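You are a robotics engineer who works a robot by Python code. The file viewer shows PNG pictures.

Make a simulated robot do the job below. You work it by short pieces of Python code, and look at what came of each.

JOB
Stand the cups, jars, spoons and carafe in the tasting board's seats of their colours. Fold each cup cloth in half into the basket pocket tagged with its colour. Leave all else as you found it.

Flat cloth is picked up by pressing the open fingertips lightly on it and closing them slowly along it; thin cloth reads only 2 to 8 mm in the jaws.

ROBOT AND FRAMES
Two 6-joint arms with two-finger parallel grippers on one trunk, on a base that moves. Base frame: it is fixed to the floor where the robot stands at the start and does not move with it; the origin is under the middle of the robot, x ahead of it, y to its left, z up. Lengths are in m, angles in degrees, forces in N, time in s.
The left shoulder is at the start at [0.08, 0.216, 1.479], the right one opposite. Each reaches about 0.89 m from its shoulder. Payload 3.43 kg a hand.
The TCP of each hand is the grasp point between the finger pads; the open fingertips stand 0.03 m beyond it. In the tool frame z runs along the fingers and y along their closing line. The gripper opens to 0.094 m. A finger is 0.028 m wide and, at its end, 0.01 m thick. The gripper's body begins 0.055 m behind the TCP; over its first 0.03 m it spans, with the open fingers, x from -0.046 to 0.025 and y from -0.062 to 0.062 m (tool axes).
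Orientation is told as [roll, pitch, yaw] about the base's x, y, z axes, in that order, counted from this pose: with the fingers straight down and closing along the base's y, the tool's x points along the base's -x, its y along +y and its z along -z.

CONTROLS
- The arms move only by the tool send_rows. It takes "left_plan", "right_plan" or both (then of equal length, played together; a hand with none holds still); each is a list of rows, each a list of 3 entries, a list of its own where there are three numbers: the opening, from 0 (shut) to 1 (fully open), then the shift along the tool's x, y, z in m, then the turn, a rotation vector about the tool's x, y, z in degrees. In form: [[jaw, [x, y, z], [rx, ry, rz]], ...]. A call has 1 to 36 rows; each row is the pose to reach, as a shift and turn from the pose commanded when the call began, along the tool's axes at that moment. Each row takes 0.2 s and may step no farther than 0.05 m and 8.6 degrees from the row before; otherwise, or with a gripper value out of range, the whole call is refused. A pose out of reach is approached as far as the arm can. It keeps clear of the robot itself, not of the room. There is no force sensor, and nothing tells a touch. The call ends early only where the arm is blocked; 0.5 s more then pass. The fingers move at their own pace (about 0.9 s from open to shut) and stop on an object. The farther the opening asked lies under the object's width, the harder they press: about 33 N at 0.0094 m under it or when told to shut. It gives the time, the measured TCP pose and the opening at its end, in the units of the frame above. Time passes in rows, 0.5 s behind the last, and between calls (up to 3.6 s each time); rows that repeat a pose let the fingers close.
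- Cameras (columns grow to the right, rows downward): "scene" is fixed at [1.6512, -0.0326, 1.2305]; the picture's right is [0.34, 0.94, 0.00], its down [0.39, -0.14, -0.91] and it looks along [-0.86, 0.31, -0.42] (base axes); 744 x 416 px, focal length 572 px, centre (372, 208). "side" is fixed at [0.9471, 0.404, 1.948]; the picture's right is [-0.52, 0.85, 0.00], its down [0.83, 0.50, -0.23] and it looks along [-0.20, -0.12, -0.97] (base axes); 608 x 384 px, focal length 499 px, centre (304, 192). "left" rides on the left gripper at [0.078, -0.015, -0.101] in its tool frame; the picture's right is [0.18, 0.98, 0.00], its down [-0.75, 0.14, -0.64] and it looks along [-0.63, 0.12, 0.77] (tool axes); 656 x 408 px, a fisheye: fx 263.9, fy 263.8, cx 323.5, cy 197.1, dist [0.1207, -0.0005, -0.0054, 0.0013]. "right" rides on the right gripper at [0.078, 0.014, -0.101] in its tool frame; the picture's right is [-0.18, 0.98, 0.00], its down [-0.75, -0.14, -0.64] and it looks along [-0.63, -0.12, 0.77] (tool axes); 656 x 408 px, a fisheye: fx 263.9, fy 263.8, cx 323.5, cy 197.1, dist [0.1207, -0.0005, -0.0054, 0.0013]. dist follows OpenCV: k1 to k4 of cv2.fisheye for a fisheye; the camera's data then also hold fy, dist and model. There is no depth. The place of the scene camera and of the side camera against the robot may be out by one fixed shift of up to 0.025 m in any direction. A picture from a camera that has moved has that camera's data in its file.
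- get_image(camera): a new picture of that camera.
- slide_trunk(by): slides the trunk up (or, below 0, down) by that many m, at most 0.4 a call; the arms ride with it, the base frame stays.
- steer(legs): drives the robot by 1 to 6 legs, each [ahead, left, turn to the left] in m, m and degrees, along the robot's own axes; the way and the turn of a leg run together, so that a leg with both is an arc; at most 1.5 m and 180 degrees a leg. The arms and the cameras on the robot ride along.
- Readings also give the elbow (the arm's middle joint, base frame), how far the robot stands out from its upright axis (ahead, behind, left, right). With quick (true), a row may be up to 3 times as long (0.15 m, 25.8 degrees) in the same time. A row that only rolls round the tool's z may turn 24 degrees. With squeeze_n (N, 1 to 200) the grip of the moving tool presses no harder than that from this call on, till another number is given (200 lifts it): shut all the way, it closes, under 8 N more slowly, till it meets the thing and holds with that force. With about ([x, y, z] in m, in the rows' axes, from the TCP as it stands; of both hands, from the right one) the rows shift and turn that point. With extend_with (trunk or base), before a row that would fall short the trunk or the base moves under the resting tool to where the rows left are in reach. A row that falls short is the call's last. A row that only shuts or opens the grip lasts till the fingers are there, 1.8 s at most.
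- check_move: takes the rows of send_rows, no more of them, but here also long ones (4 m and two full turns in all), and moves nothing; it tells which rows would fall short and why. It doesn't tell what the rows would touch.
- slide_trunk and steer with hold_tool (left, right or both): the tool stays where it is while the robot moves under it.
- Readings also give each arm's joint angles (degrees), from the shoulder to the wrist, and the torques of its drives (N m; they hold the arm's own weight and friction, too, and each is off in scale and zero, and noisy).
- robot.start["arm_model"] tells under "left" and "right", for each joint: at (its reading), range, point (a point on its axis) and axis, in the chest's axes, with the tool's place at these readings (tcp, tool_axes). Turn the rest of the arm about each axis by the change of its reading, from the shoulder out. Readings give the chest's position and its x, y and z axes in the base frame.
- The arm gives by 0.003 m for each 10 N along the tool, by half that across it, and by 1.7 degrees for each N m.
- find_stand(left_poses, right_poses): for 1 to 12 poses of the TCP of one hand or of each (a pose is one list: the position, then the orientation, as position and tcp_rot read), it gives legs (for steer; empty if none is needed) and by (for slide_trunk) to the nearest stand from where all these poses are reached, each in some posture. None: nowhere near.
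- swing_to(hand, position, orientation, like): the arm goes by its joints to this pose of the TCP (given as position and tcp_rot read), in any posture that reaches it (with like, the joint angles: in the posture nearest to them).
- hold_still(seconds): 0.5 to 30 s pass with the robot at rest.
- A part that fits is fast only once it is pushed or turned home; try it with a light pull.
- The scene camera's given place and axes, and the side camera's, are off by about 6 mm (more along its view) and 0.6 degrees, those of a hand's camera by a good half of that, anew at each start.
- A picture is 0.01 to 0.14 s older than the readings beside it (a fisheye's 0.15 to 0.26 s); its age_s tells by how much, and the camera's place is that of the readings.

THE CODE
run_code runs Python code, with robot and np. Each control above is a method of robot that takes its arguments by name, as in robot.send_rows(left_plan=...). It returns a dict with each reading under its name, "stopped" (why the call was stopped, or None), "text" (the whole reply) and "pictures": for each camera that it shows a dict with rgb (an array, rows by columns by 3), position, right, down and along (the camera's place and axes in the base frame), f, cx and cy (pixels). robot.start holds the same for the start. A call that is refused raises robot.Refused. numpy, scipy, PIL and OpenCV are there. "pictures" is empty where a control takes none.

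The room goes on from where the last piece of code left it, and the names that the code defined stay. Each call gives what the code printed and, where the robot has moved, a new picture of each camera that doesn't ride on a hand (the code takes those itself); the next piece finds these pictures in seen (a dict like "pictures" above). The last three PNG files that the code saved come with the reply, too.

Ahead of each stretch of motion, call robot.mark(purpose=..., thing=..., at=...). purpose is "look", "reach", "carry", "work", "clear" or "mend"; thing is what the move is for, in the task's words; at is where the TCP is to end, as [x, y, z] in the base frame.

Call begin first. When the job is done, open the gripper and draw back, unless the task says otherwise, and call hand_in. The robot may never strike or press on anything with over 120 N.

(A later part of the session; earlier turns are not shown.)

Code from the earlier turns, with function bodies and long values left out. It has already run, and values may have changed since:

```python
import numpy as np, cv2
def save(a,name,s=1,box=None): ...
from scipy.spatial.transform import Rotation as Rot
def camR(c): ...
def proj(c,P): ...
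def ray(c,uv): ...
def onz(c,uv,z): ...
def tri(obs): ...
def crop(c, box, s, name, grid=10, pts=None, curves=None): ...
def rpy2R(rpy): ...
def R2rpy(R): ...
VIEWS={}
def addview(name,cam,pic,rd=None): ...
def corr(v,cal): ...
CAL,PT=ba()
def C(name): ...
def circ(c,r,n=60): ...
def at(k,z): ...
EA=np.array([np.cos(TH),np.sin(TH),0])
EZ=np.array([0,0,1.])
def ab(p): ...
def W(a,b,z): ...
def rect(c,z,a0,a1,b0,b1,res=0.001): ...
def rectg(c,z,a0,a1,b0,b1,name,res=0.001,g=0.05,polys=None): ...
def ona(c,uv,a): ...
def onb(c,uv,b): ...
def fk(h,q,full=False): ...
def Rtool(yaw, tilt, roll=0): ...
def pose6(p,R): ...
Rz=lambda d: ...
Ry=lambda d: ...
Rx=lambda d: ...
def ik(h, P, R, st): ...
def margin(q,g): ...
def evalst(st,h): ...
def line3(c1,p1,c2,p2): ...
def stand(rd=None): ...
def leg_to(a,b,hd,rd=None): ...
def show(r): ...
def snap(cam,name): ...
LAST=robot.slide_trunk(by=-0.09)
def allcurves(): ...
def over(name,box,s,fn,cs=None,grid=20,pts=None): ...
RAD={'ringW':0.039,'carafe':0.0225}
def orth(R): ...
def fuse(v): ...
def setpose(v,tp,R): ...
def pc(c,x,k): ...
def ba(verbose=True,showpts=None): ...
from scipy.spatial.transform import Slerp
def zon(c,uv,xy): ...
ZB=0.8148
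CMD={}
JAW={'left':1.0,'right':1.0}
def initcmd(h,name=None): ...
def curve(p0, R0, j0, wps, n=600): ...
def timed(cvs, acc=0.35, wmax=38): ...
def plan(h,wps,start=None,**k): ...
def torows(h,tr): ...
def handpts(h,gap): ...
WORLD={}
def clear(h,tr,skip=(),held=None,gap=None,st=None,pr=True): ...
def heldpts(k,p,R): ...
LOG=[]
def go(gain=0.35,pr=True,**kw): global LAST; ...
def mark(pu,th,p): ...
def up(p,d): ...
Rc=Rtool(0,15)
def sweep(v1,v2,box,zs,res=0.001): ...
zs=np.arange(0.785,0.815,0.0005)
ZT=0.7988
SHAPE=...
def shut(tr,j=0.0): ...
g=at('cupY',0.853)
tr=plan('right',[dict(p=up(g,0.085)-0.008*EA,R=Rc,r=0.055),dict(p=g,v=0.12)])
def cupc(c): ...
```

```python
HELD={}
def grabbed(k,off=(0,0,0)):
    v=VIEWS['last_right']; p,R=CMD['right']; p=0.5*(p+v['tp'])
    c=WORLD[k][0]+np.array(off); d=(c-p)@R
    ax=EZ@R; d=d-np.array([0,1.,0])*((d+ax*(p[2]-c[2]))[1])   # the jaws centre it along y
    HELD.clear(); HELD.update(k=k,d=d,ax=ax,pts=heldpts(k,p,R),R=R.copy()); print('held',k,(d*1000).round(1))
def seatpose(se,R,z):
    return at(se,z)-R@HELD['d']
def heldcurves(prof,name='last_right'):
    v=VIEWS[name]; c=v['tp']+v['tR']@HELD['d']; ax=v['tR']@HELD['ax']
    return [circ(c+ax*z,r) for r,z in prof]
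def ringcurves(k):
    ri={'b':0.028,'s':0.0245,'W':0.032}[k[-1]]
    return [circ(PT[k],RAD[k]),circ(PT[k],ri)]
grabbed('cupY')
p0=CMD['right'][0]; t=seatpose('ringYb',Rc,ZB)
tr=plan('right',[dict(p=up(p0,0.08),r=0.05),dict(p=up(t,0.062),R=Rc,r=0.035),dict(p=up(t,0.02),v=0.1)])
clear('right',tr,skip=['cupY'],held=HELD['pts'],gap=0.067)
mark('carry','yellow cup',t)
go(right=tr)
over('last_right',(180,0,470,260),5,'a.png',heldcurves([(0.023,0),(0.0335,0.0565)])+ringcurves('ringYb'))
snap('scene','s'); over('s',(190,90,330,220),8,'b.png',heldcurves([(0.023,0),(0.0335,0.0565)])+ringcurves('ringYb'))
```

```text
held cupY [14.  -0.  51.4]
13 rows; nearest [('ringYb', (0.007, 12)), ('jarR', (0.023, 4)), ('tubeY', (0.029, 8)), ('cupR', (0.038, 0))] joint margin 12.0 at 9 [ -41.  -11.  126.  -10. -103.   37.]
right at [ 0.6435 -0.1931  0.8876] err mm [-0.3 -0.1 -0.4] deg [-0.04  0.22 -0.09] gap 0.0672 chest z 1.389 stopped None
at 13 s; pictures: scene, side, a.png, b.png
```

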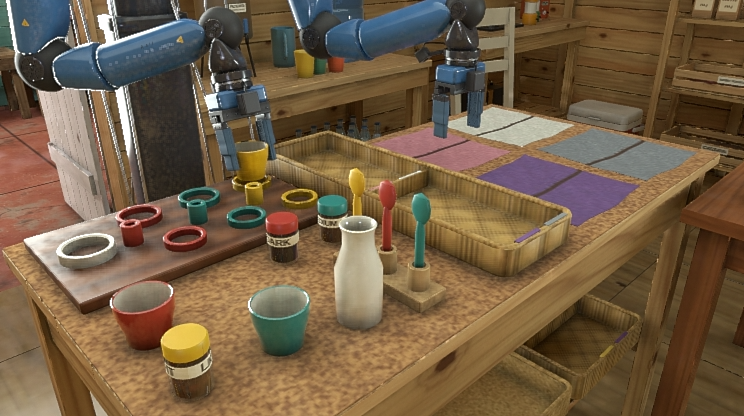

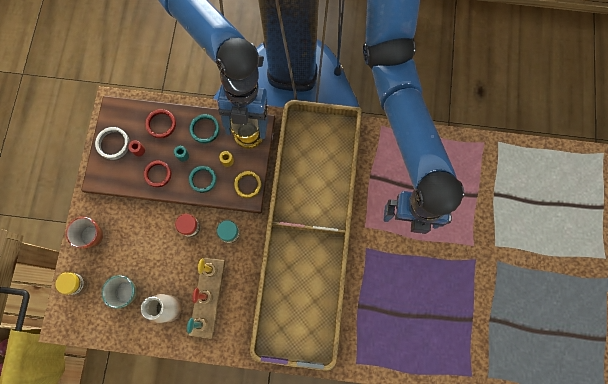

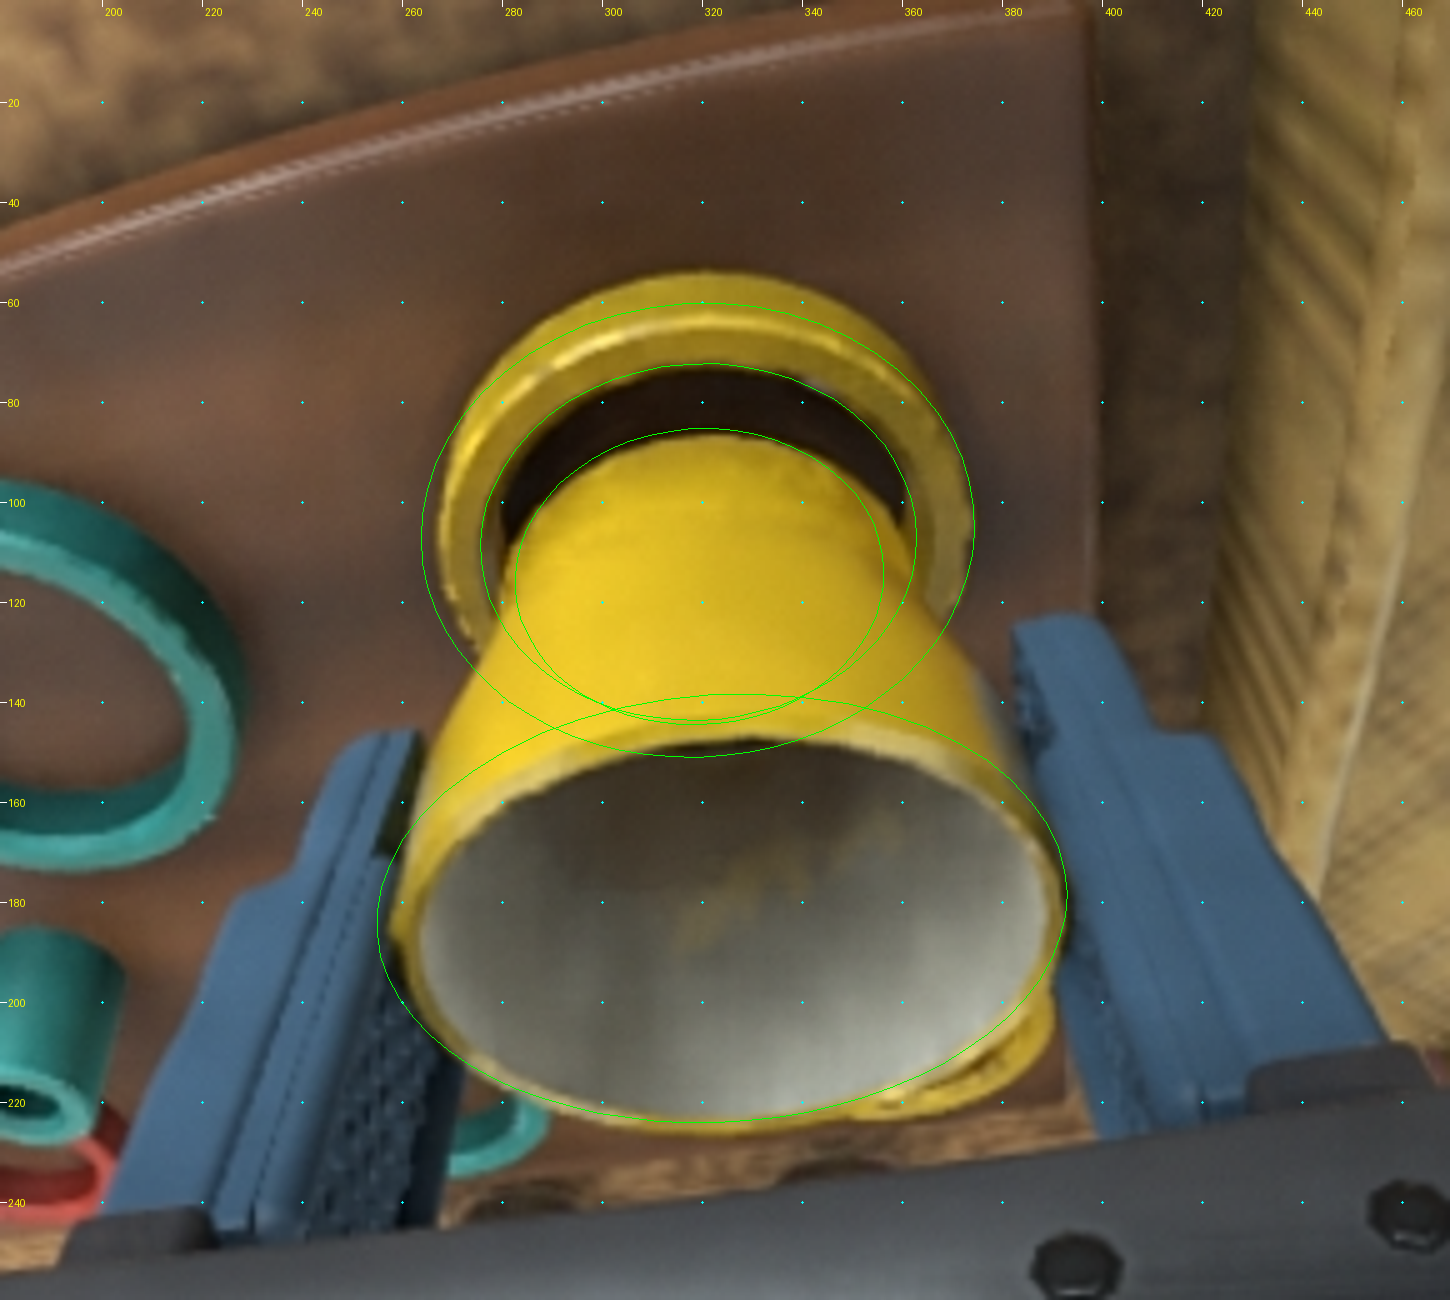

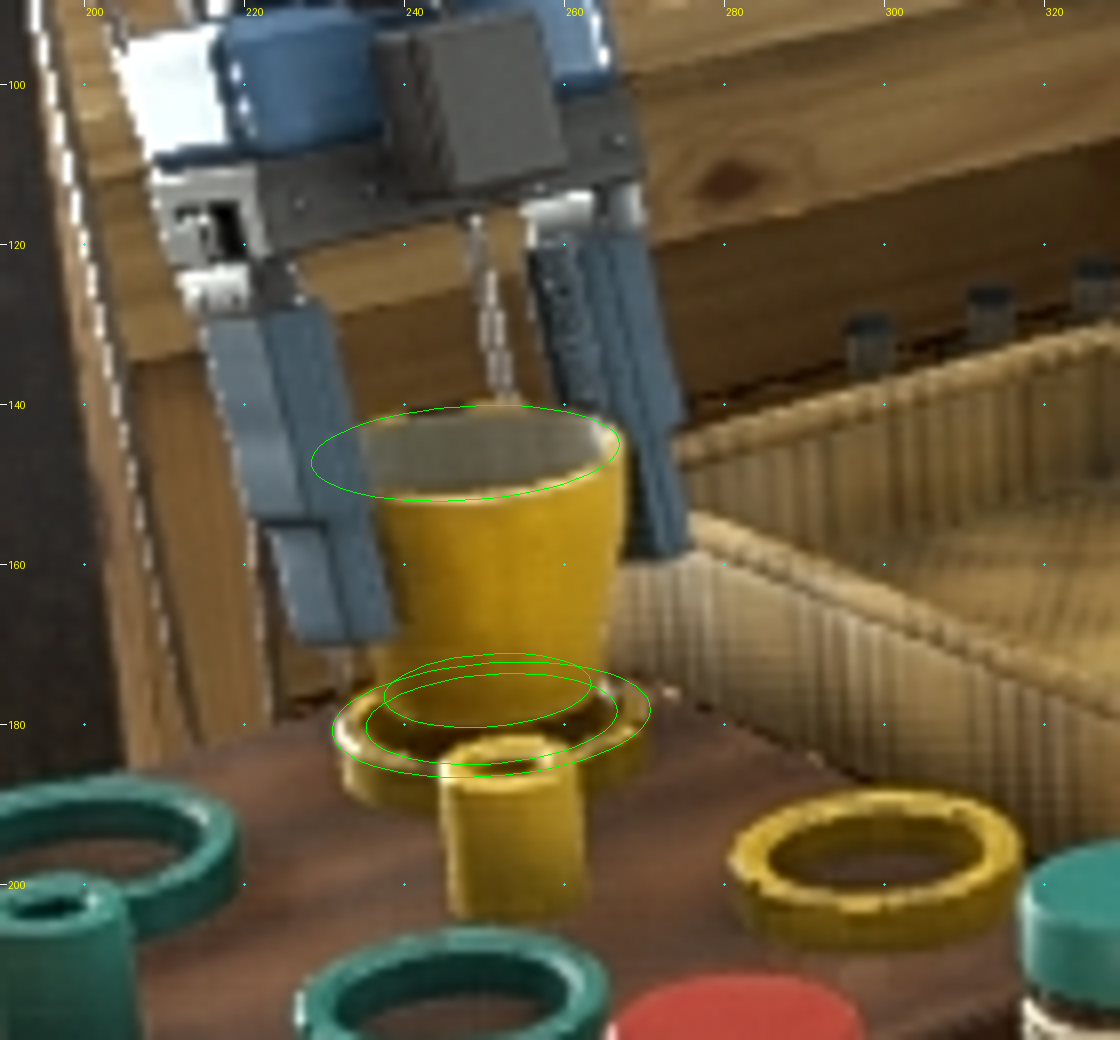

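```python
NAME={'cupY':'yellow cup','cupR':'red cup','cupT':'teal cup','jarR':'red jar','jarT':'teal jar','jarY':'yellow jar','spY':'yellow spoon','spR':'red spoon','spT':'teal spoon','carafe':'carafe'}
def setdown(se,z=ZB,off=(0,0,0),v=0.05):
    t=seatpose(se,CMD['right'][1],z-0.0007)+np.array(off)
    mark('carry',NAME[HELD['k']],t); go(right=plan('right',[dict(p=t,v=v)]))
def letgo(se,j,wps,z=ZB):
    k=HELD['k']; WORLD[k]=(at(se,z),WORLD[k][1]); p,R=CMD['right']
    tr=[(p,R,j)]+plan('right',wps,start=(p,R,j))
    clear('right',tr); mark('clear',NAME[k],tr[-1][0]); go(right=tr)
setdown('ringYb')
over('last_right',(180,0,470,260),4,'a.png',heldcurves([(0.023,0),(0.0335,0.0565)])+ringcurves('ringYb'))
p=CMD['right'][0]
letgo('ringYb',0.92,[dict(p=up(p,0.062))])
over('last_right',(100,0,560,300),3.6,'b.png',cupc(at('ringYb',ZB))+ringcurves('ringYb'))
```

```text
right at [ 0.6426 -0.1934  0.8698] err mm [-1.3 -0.5  2.5] deg [ 0.06 -0.02 -0.07] gap 0.0672 chest z 1.3889 stopped None
5 rows; nearest [('cupY', (0.009, 1)), ('ringYb', (0.011, 0)), ('ringTb', (0.018, 0)), ('tubeY', (0.035, 1))] joint margin 10.9 at 4 [ -45.  -12.  127.  -11. -104.   40.]
right at [ 0.644  -0.1925  0.9282] err mm [ 0.5  0.6 -2. ] deg [ 0.13  0.   -0.04] gap 0.0862 chest z 1.3886 stopped None
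at 16 s; pictures: scene, side, a.png, b.png
```

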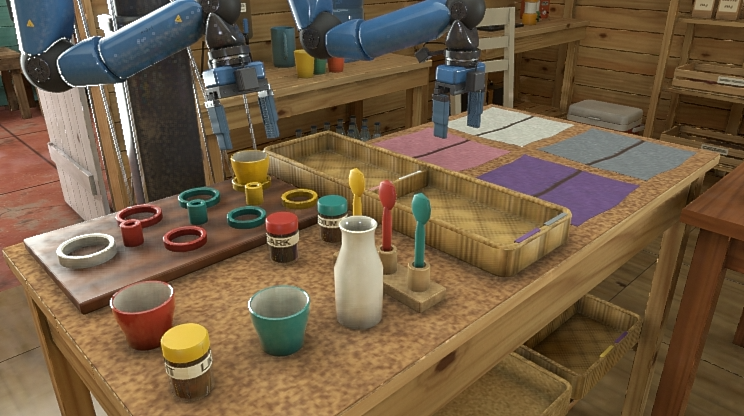

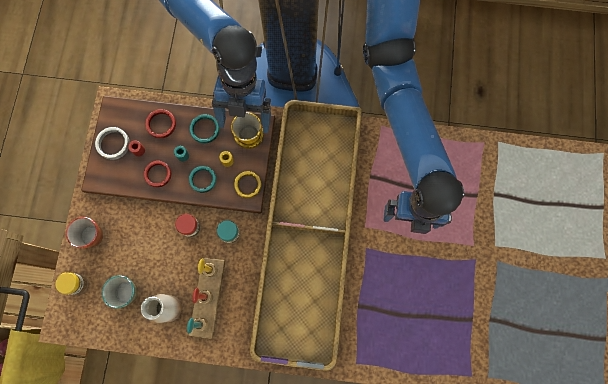

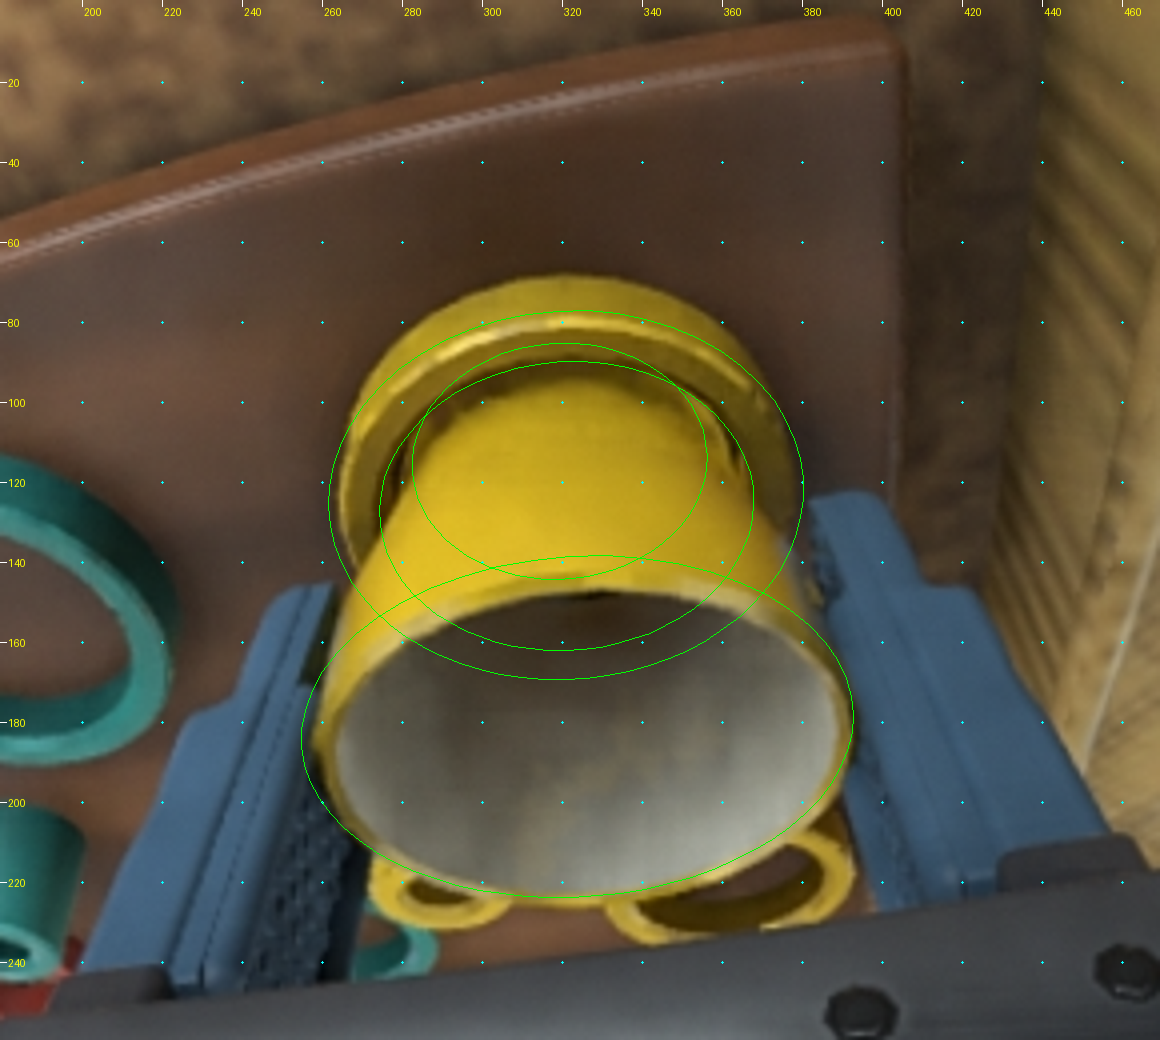

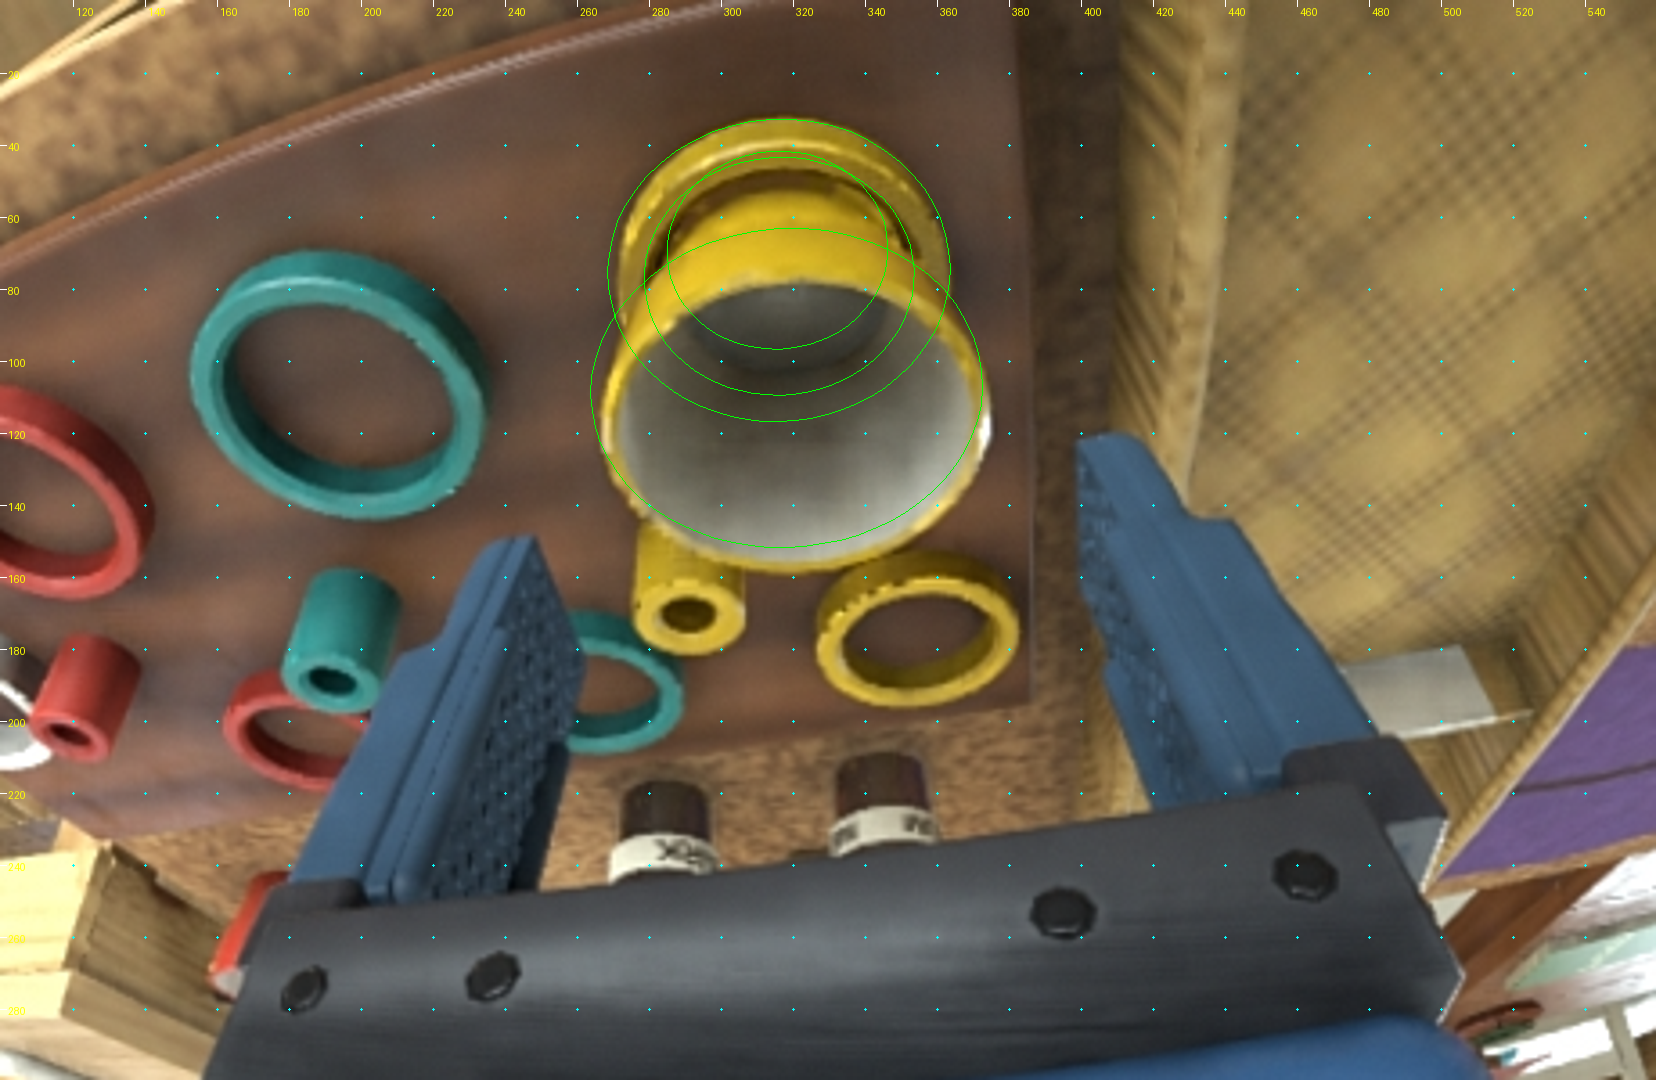

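```python
for c in('scene','side'): snap(c,c+'3')
cs=[circ(at('ringYb',0.8544+0.016),0.0338),circ(at('ringYb',0.8544+0.016),0.0305)]+ringcurves('ringYb')
over('scene3',(215,130,295,210),14,'a.png',cs,10); over('side3',(215,100,285,170),14,'b.png',cs,10)
cs=[circ(PT[k],r) for k in('cupR','cupT') for r in(0.0338,0.0305)]
over('scene3',(100,270,320,360),8,'c.png',cs,10)
```

```text
at 16 s; pictures: a.png, b.png, c.png
```

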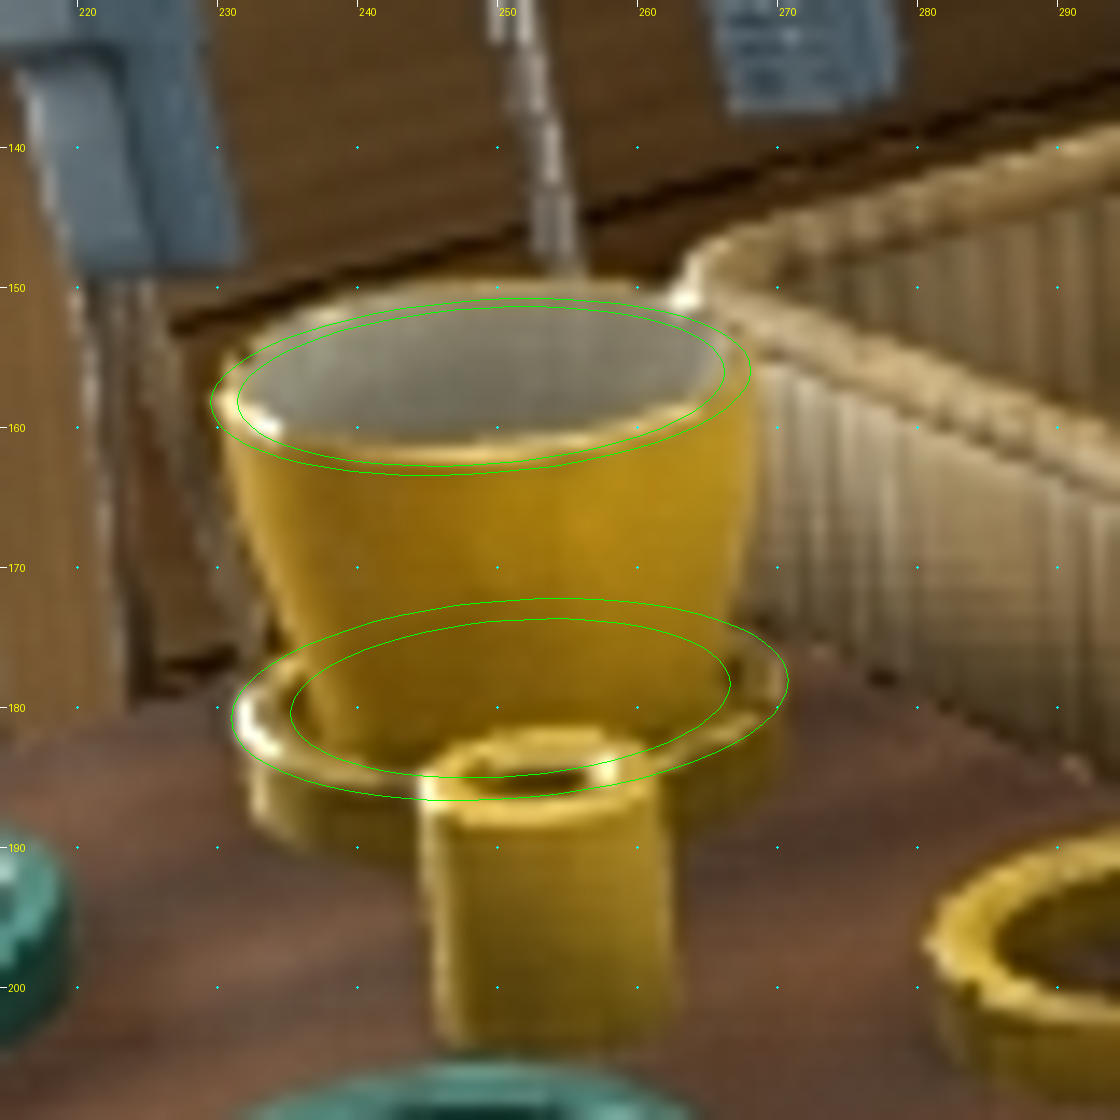

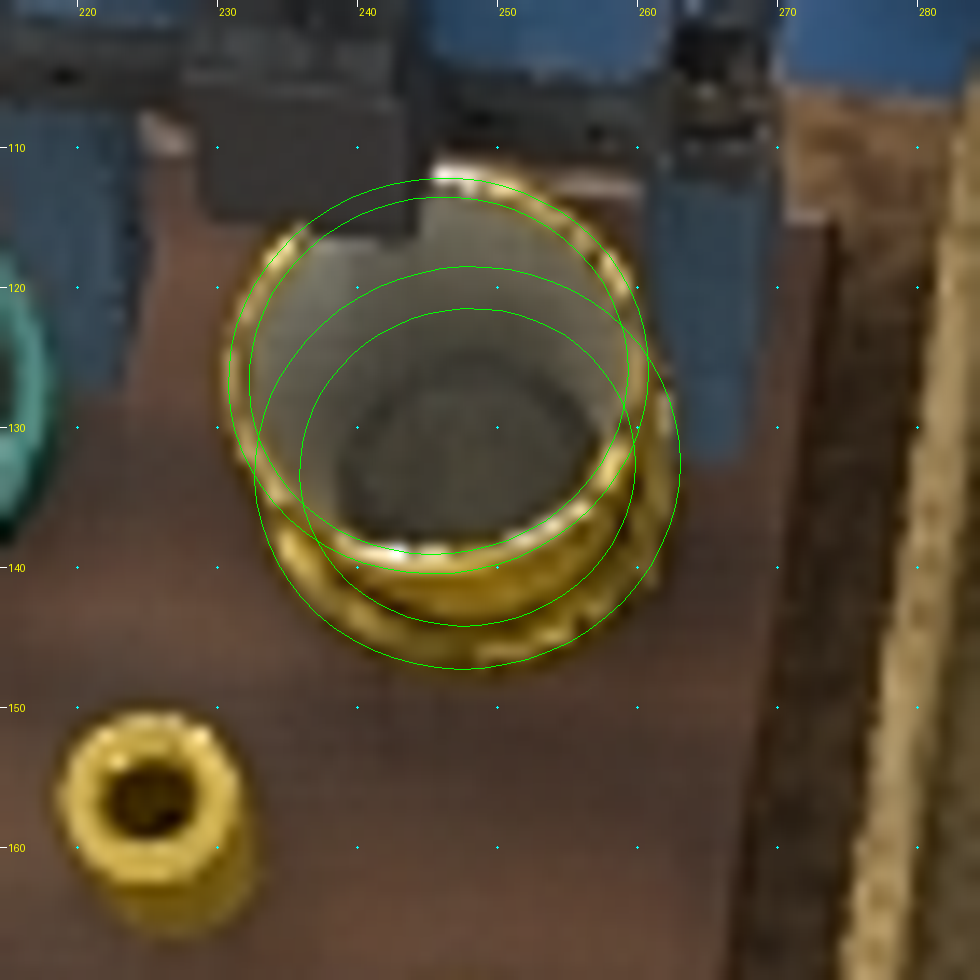

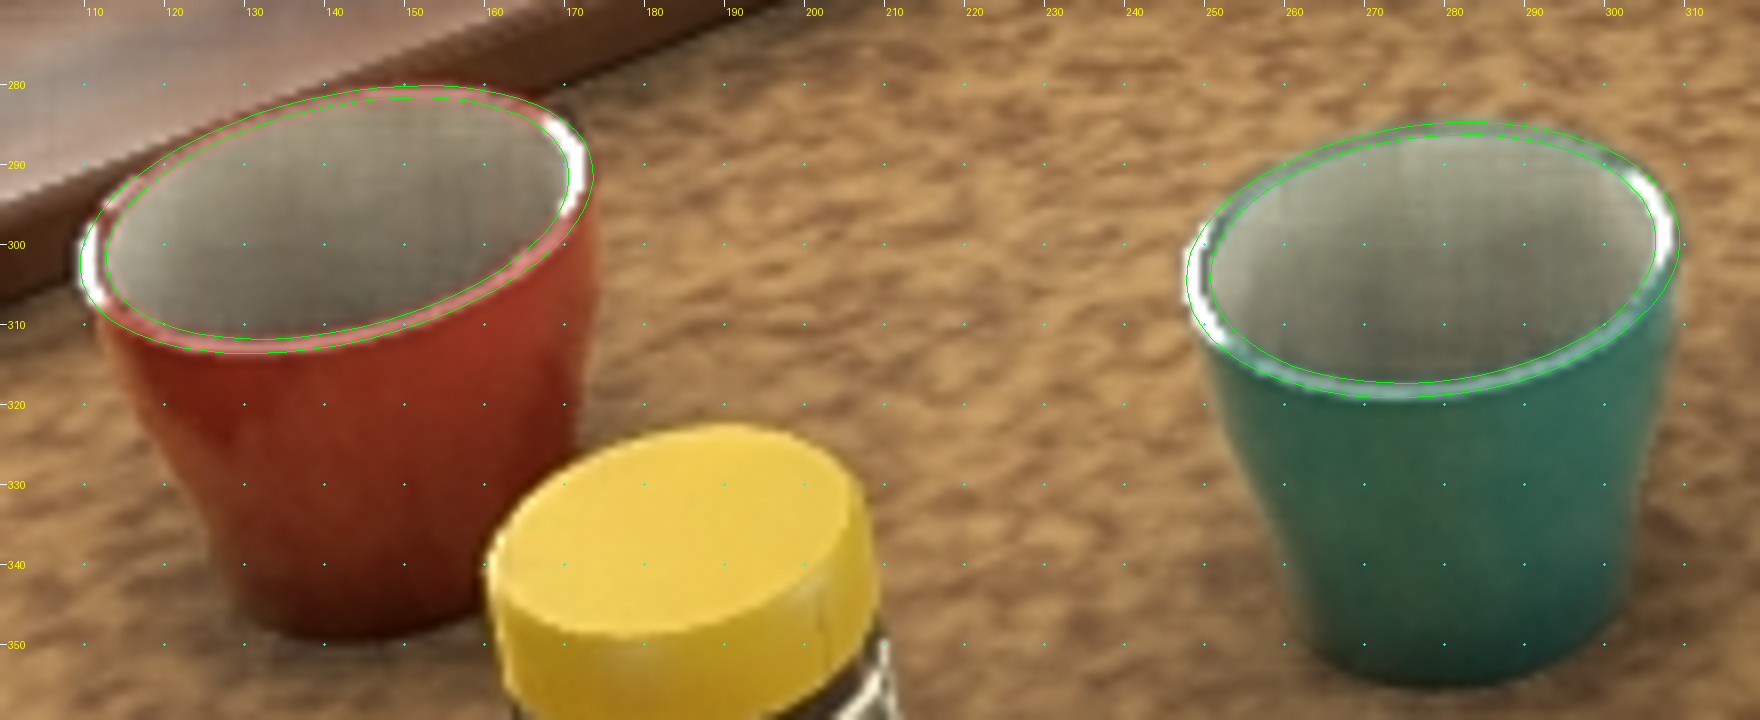

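```python
ZB=0.8168
def reach(k,R,z,jo,h0=0.075,via=None,sq=20,back=0.006,dry=False):
    g=at(k,z); p0=CMD['right'][0]
    wps=(via or [])+[dict(p=up(g,h0)-back*EA,R=R,j=jo,r=0.045),dict(p=g,v=0.12)]
    tr=plan('right',wps); c,m=clear('right',tr)
    if dry: return tr
    assert c>0.004 and m>0
    mark('reach',NAME[k],g); go(right=shut(tr),squeeze_n=sq)
def carry(se,R,lift,h1,stop=0.0,via=None,z=None,dry=False,off=(0,0,0),r0=0.04):
    k=HELD['k']; p0=CMD['right'][0]; t=seatpose(se,R,(z or ZB)-0.0007)+np.array(off)
    wps=[dict(p=up(p0,lift),r=r0)]+(via or [])+[dict(p=up(t,h1),R=R,r=0.03)]
    wps+=[dict(p=up(t,stop),v=0.1)] if stop else [dict(p=up(t,0.022),v=0.12,r=0),dict(p=t,v=0.05)]
    tr=plan('right',wps); c,m=clear('right',tr,skip=[k,se,'ho'+k],held=HELD['pts'],gap=LAST['right_finger_gap'])
    if dry: return tr
    assert c>0.004 and m>0
    mark('carry',NAME[k],t); go(right=tr,gain=0.35 if stop else 0)
    return np.linalg.norm(LOG[-1][2])
reach('cupR',Rc,0.853,0.95)
grabbed('cupR')
over('last_right',(180,0,470,260),3,'a.png',heldcurves([(0.023,0),(0.0335,0.0565)]))
assert 0.064<LAST['right_finger_gap']<0.07
e=carry('ringRb',Rc,0.085,0.07)
over('last_right',(180,0,470,260),4,'b.png',heldcurves([(0.023,0),(0.0335,0.0565)])+ringcurves('ringRb'))
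```

```text
15 rows; nearest [('cupR', (0.01, 12)), ('cupY', (0.026, 0)), ('tubeT', (0.049, 3)), ('tubeY', (0.049, 3))] joint margin 11.4 at 0 [ -42.  -12.  127.  -10. -104.   38.]
right at [ 0.9237 -0.5133  0.8542] err mm [0.9 0.9 1.2] deg [ 0.15 -0.04  0.22] gap 0.0679 chest z 1.3886 stopped None
held cupR [14.8 -0.  53. ]
15 rows; nearest [('ringTb', (0.027, 14)), ('tubeR', (0.031, 13)), ('ringW', (0.034, 14)), ('tubeT', (0.037, 14))] joint margin 10.8 at 9 [   7.  -22.  136.    2. -100.   -8.]
right at [ 0.6444 -0.4034  0.8721] err mm [-0.3 -1.6  1. ] deg [ 0.13 -0.24  0.16] gap 0.0675 chest z 1.3895 stopped None
at 24 s; pictures: scene, side, a.png, b.png
```

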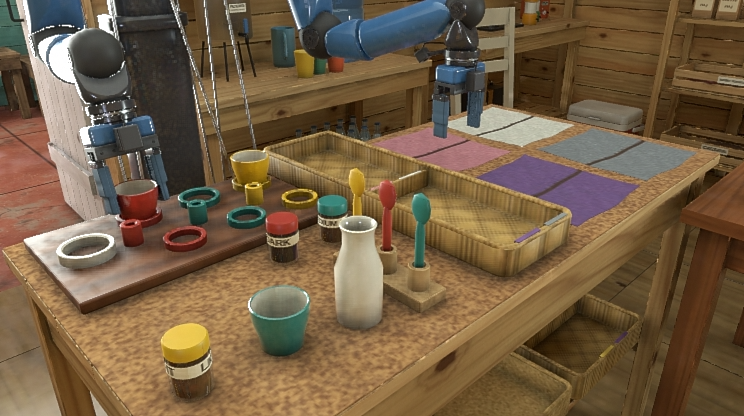

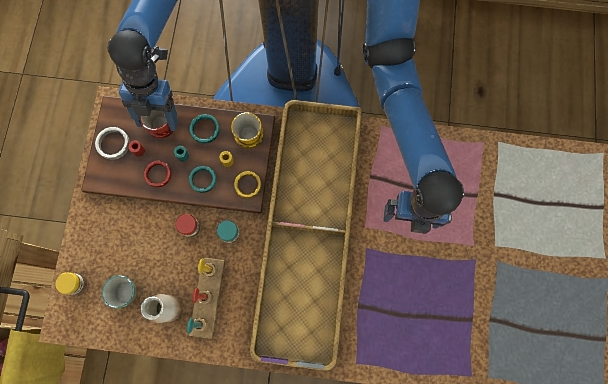

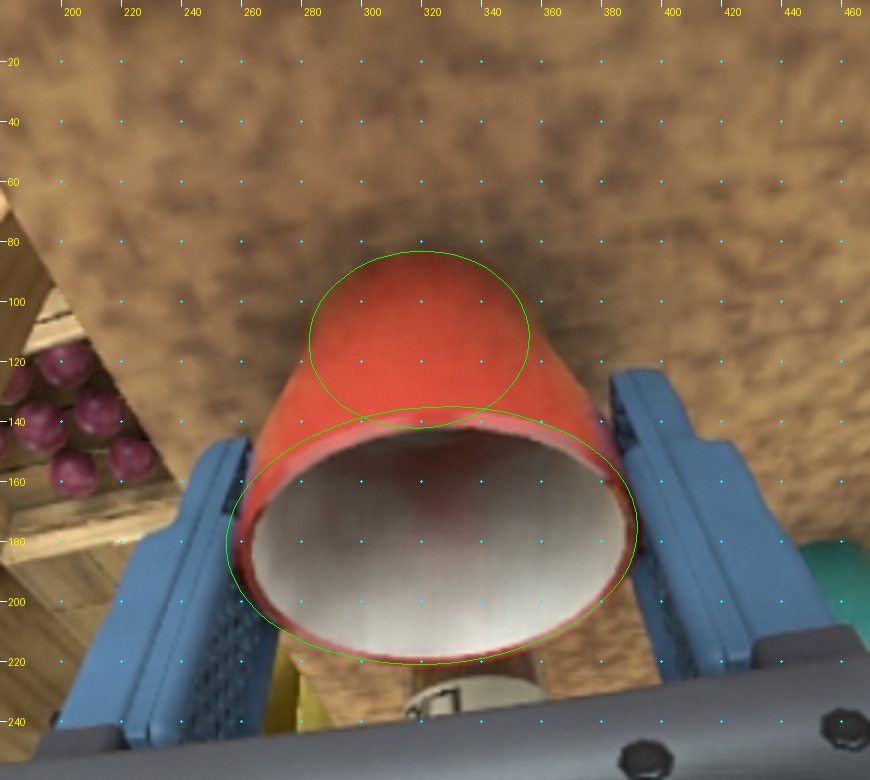

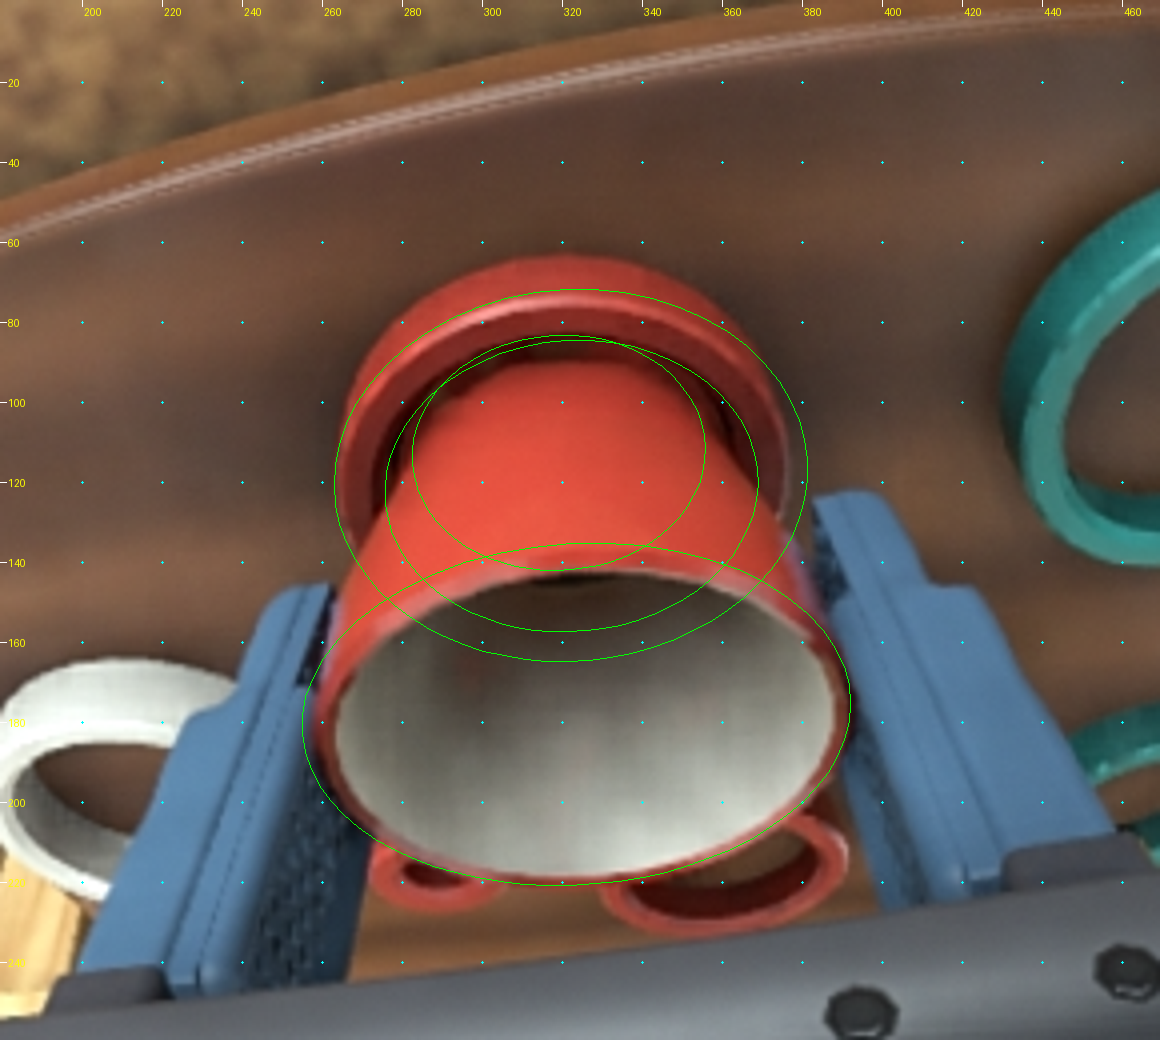

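```python
p=CMD['right'][0]
letgo('ringRb',0.92,[dict(p=up(p,0.06))])
R=Rtool(18,17)
reach('cupT',R,0.853,0.92)
grabbed('cupT')
over('last_right',(180,0,470,260),3,'a.png',heldcurves([(0.023,0),(0.0335,0.0565)]))
assert 0.064<LAST['right_finger_gap']<0.07
e=carry('ringTb',R,0.09,0.075,via=[dict(p=W(0.80,-0.37,0.952),r=0.08)])
over('last_right',(180,0,470,260),4,'b.png',heldcurves([(0.023,0),(0.0335,0.0565)])+ringcurves('ringTb'))
```

```text
5 rows; nearest [('cupR', (0.009, 1)), ('ringRb', (0.014, 0)), ('ringTb', (0.019, 0)), ('ringW', (0.028, 0))] joint margin 10.6 at 4 [  7. -24. 136.   2. -97.  -7.]
right at [ 0.6436 -0.4005  0.9312] err mm [-1.1  1.3  0.1] deg [-0.34 -0.19  0.23] gap 0.0867 chest z 1.3894 stopped None
14 rows; nearest [('cupT', (0.009, 13)), ('carafe', (0.016, 13)), ('jarY', (0.025, 13)), ('cupR', (0.029, 0))] joint margin 7.5 at 13 [  4.  44.  33.   7. -62. -26.]
right at [ 1.0369 -0.4106  0.8526] err mm [-0.3 -1.5 -0.4] deg [-0.11 -0.05  0.05] gap 0.069 chest z 1.3893 stopped None
held cupT [15.3  0.  51.7]
18 rows; nearest [('cupR', (0.017, 17)), ('cupY', (0.018, 17)), ('tubeT', (0.021, 17)), ('carafe', (0.023, 0))] joint margin 10.5 at 12 [-17. -23. 136.   0. -97.  -1.]
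right at [ 0.6431 -0.2971  0.8711] err mm [-0.1  0.5  1.1] deg [-0.    0.    0.03] gap 0.0678 chest z 1.3893 stopped None
at 35 s; pictures: scene, side, a.png, b.png
```

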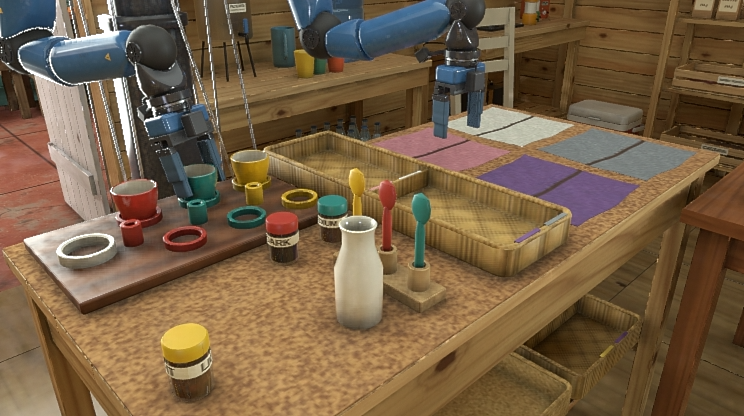

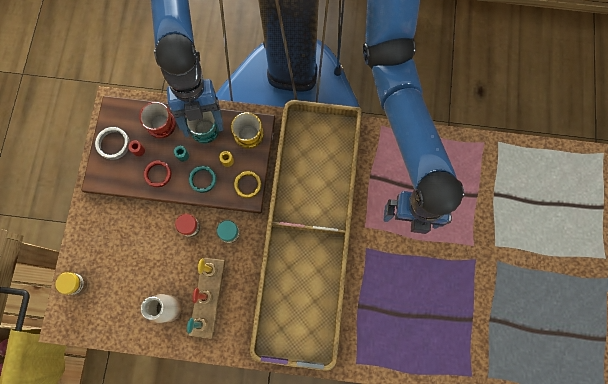

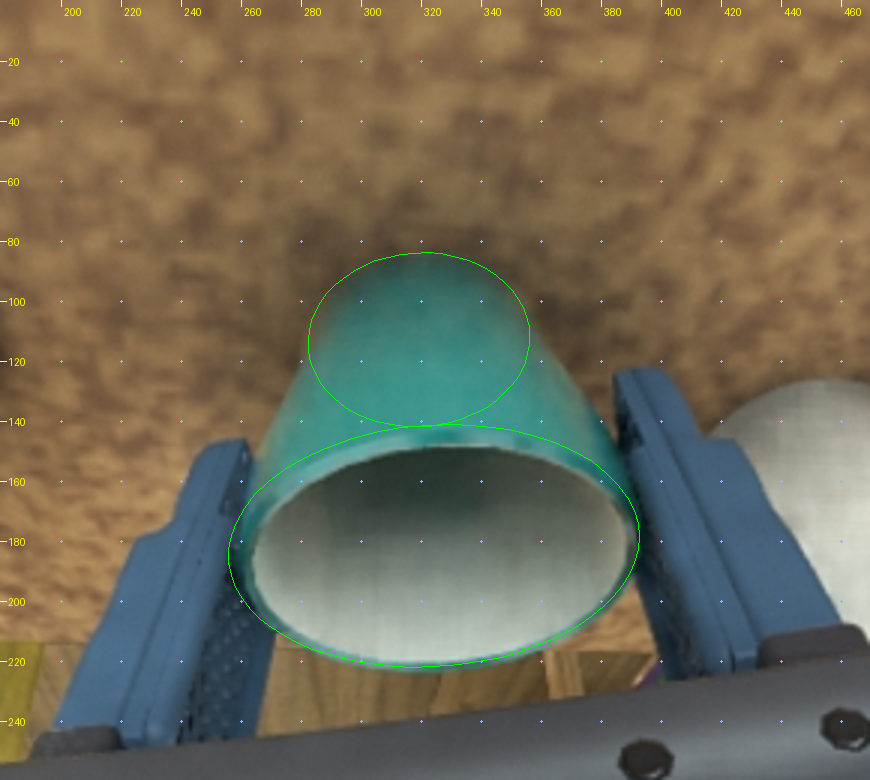

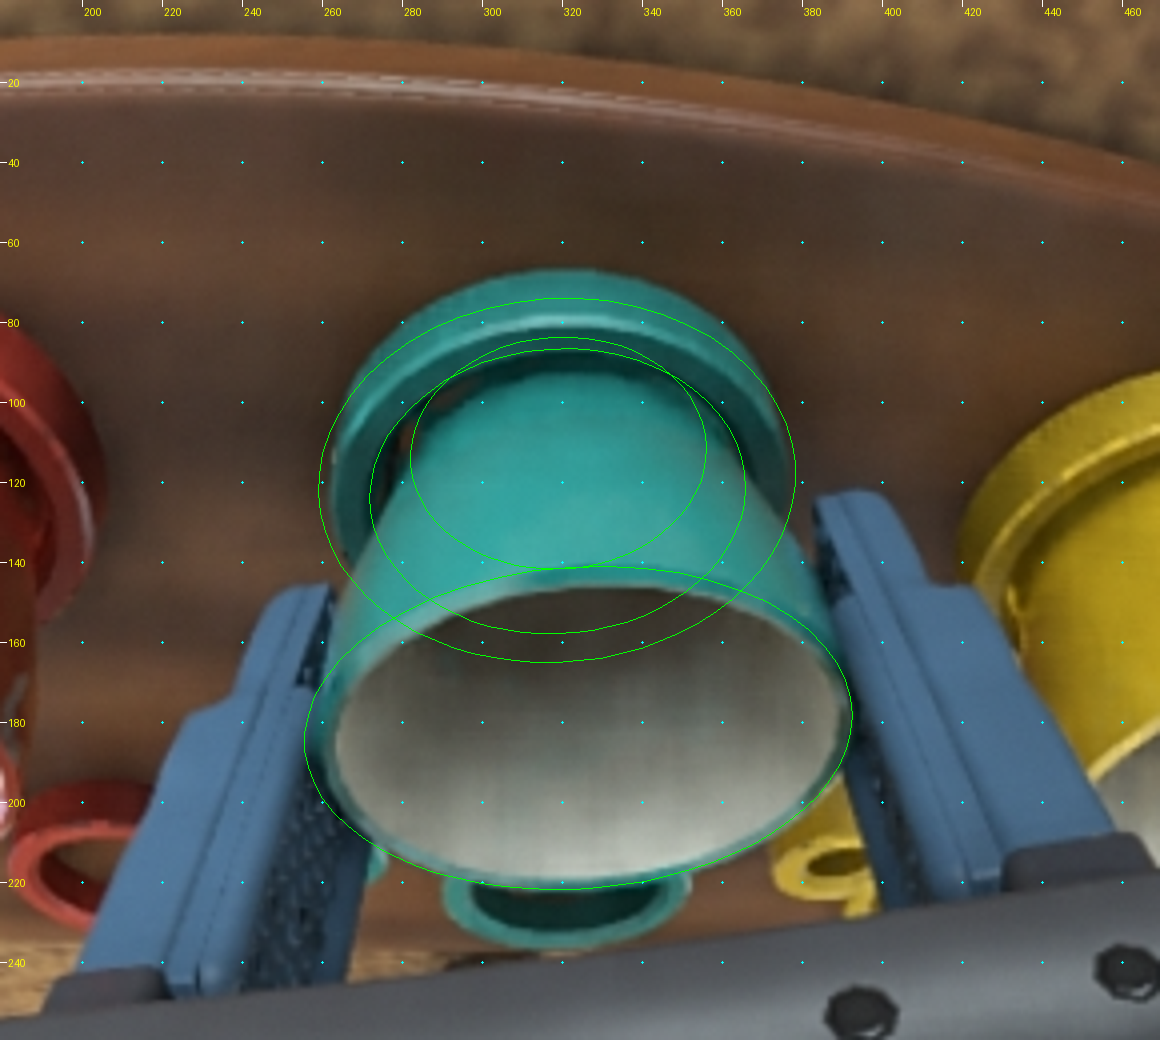

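```python
p=CMD['right'][0]
letgo('ringTb',0.88,[dict(p=up(p,0.06))])
Rj=Rtool(5,18)
reach('jarR',Rj,0.856,0.72,h0=0.072)
grabbed('jarR')
JP=[(0.0215,0),(0.0225,0.065)]
over('last_right',(180,0,470,260),4,'a.png',heldcurves(JP))
assert 0.04<LAST['right_finger_gap']<0.05
e=carry('ringRs',Rj,0.055,0.04,stop=0.018)
over('last_right',(180,0,470,260),5,'b.png',heldcurves(JP)+ringcurves('ringRs'))
snap('scene','s'); over('s',(130,150,250,270),8,'c.png',heldcurves(JP)+ringcurves('ringRs'))
```

```text
5 rows; nearest [('cupT', (0.007, 1)), ('cupR', (0.011, 0)), ('cupY', (0.011, 0)), ('ringTb', (0.011, 0))] joint margin 11.2 at 4 [-19. -24. 136.  -0. -95.   0.]
right at [ 0.6428 -0.297   0.9316] err mm [-0.5  0.6  1.6] deg [ 0.05 -0.08  0.12] gap 0.0828 chest z 1.3893 stopped None
11 rows; nearest [('jarR', (0.011, 10)), ('jarT', (0.018, 10)), ('cupT', (0.027, 0)), ('cupY', (0.035, 1))] joint margin 12.2 at 0 [-18. -22. 135.  -0. -95.   0.]
right at [ 0.8795 -0.2923  0.8548] err mm [ 1.7 -1.3 -1.2] deg [-0.1   0.16 -0.3 ] gap 0.0453 chest z 1.3893 stopped None
held jarR [18.4  0.  53.3]
8 rows; nearest [('jarT', (0.03, 0)), ('tubeT', (0.034, 7)), ('ringTs', (0.038, 3)), ('tubeR', (0.04, 7))] joint margin 21.6 at 4 [ -3.  -2. 114.   1. -93.  -3.]
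right at [ 0.7662 -0.3856  0.8912] err mm [-0.1 -0.1  0.7] deg [-0.16  0.19 -0.32] gap 0.0452 chest z 1.3893 stopped None
at 42 s; pictures: scene, side, a.png, b.png, c.png
```

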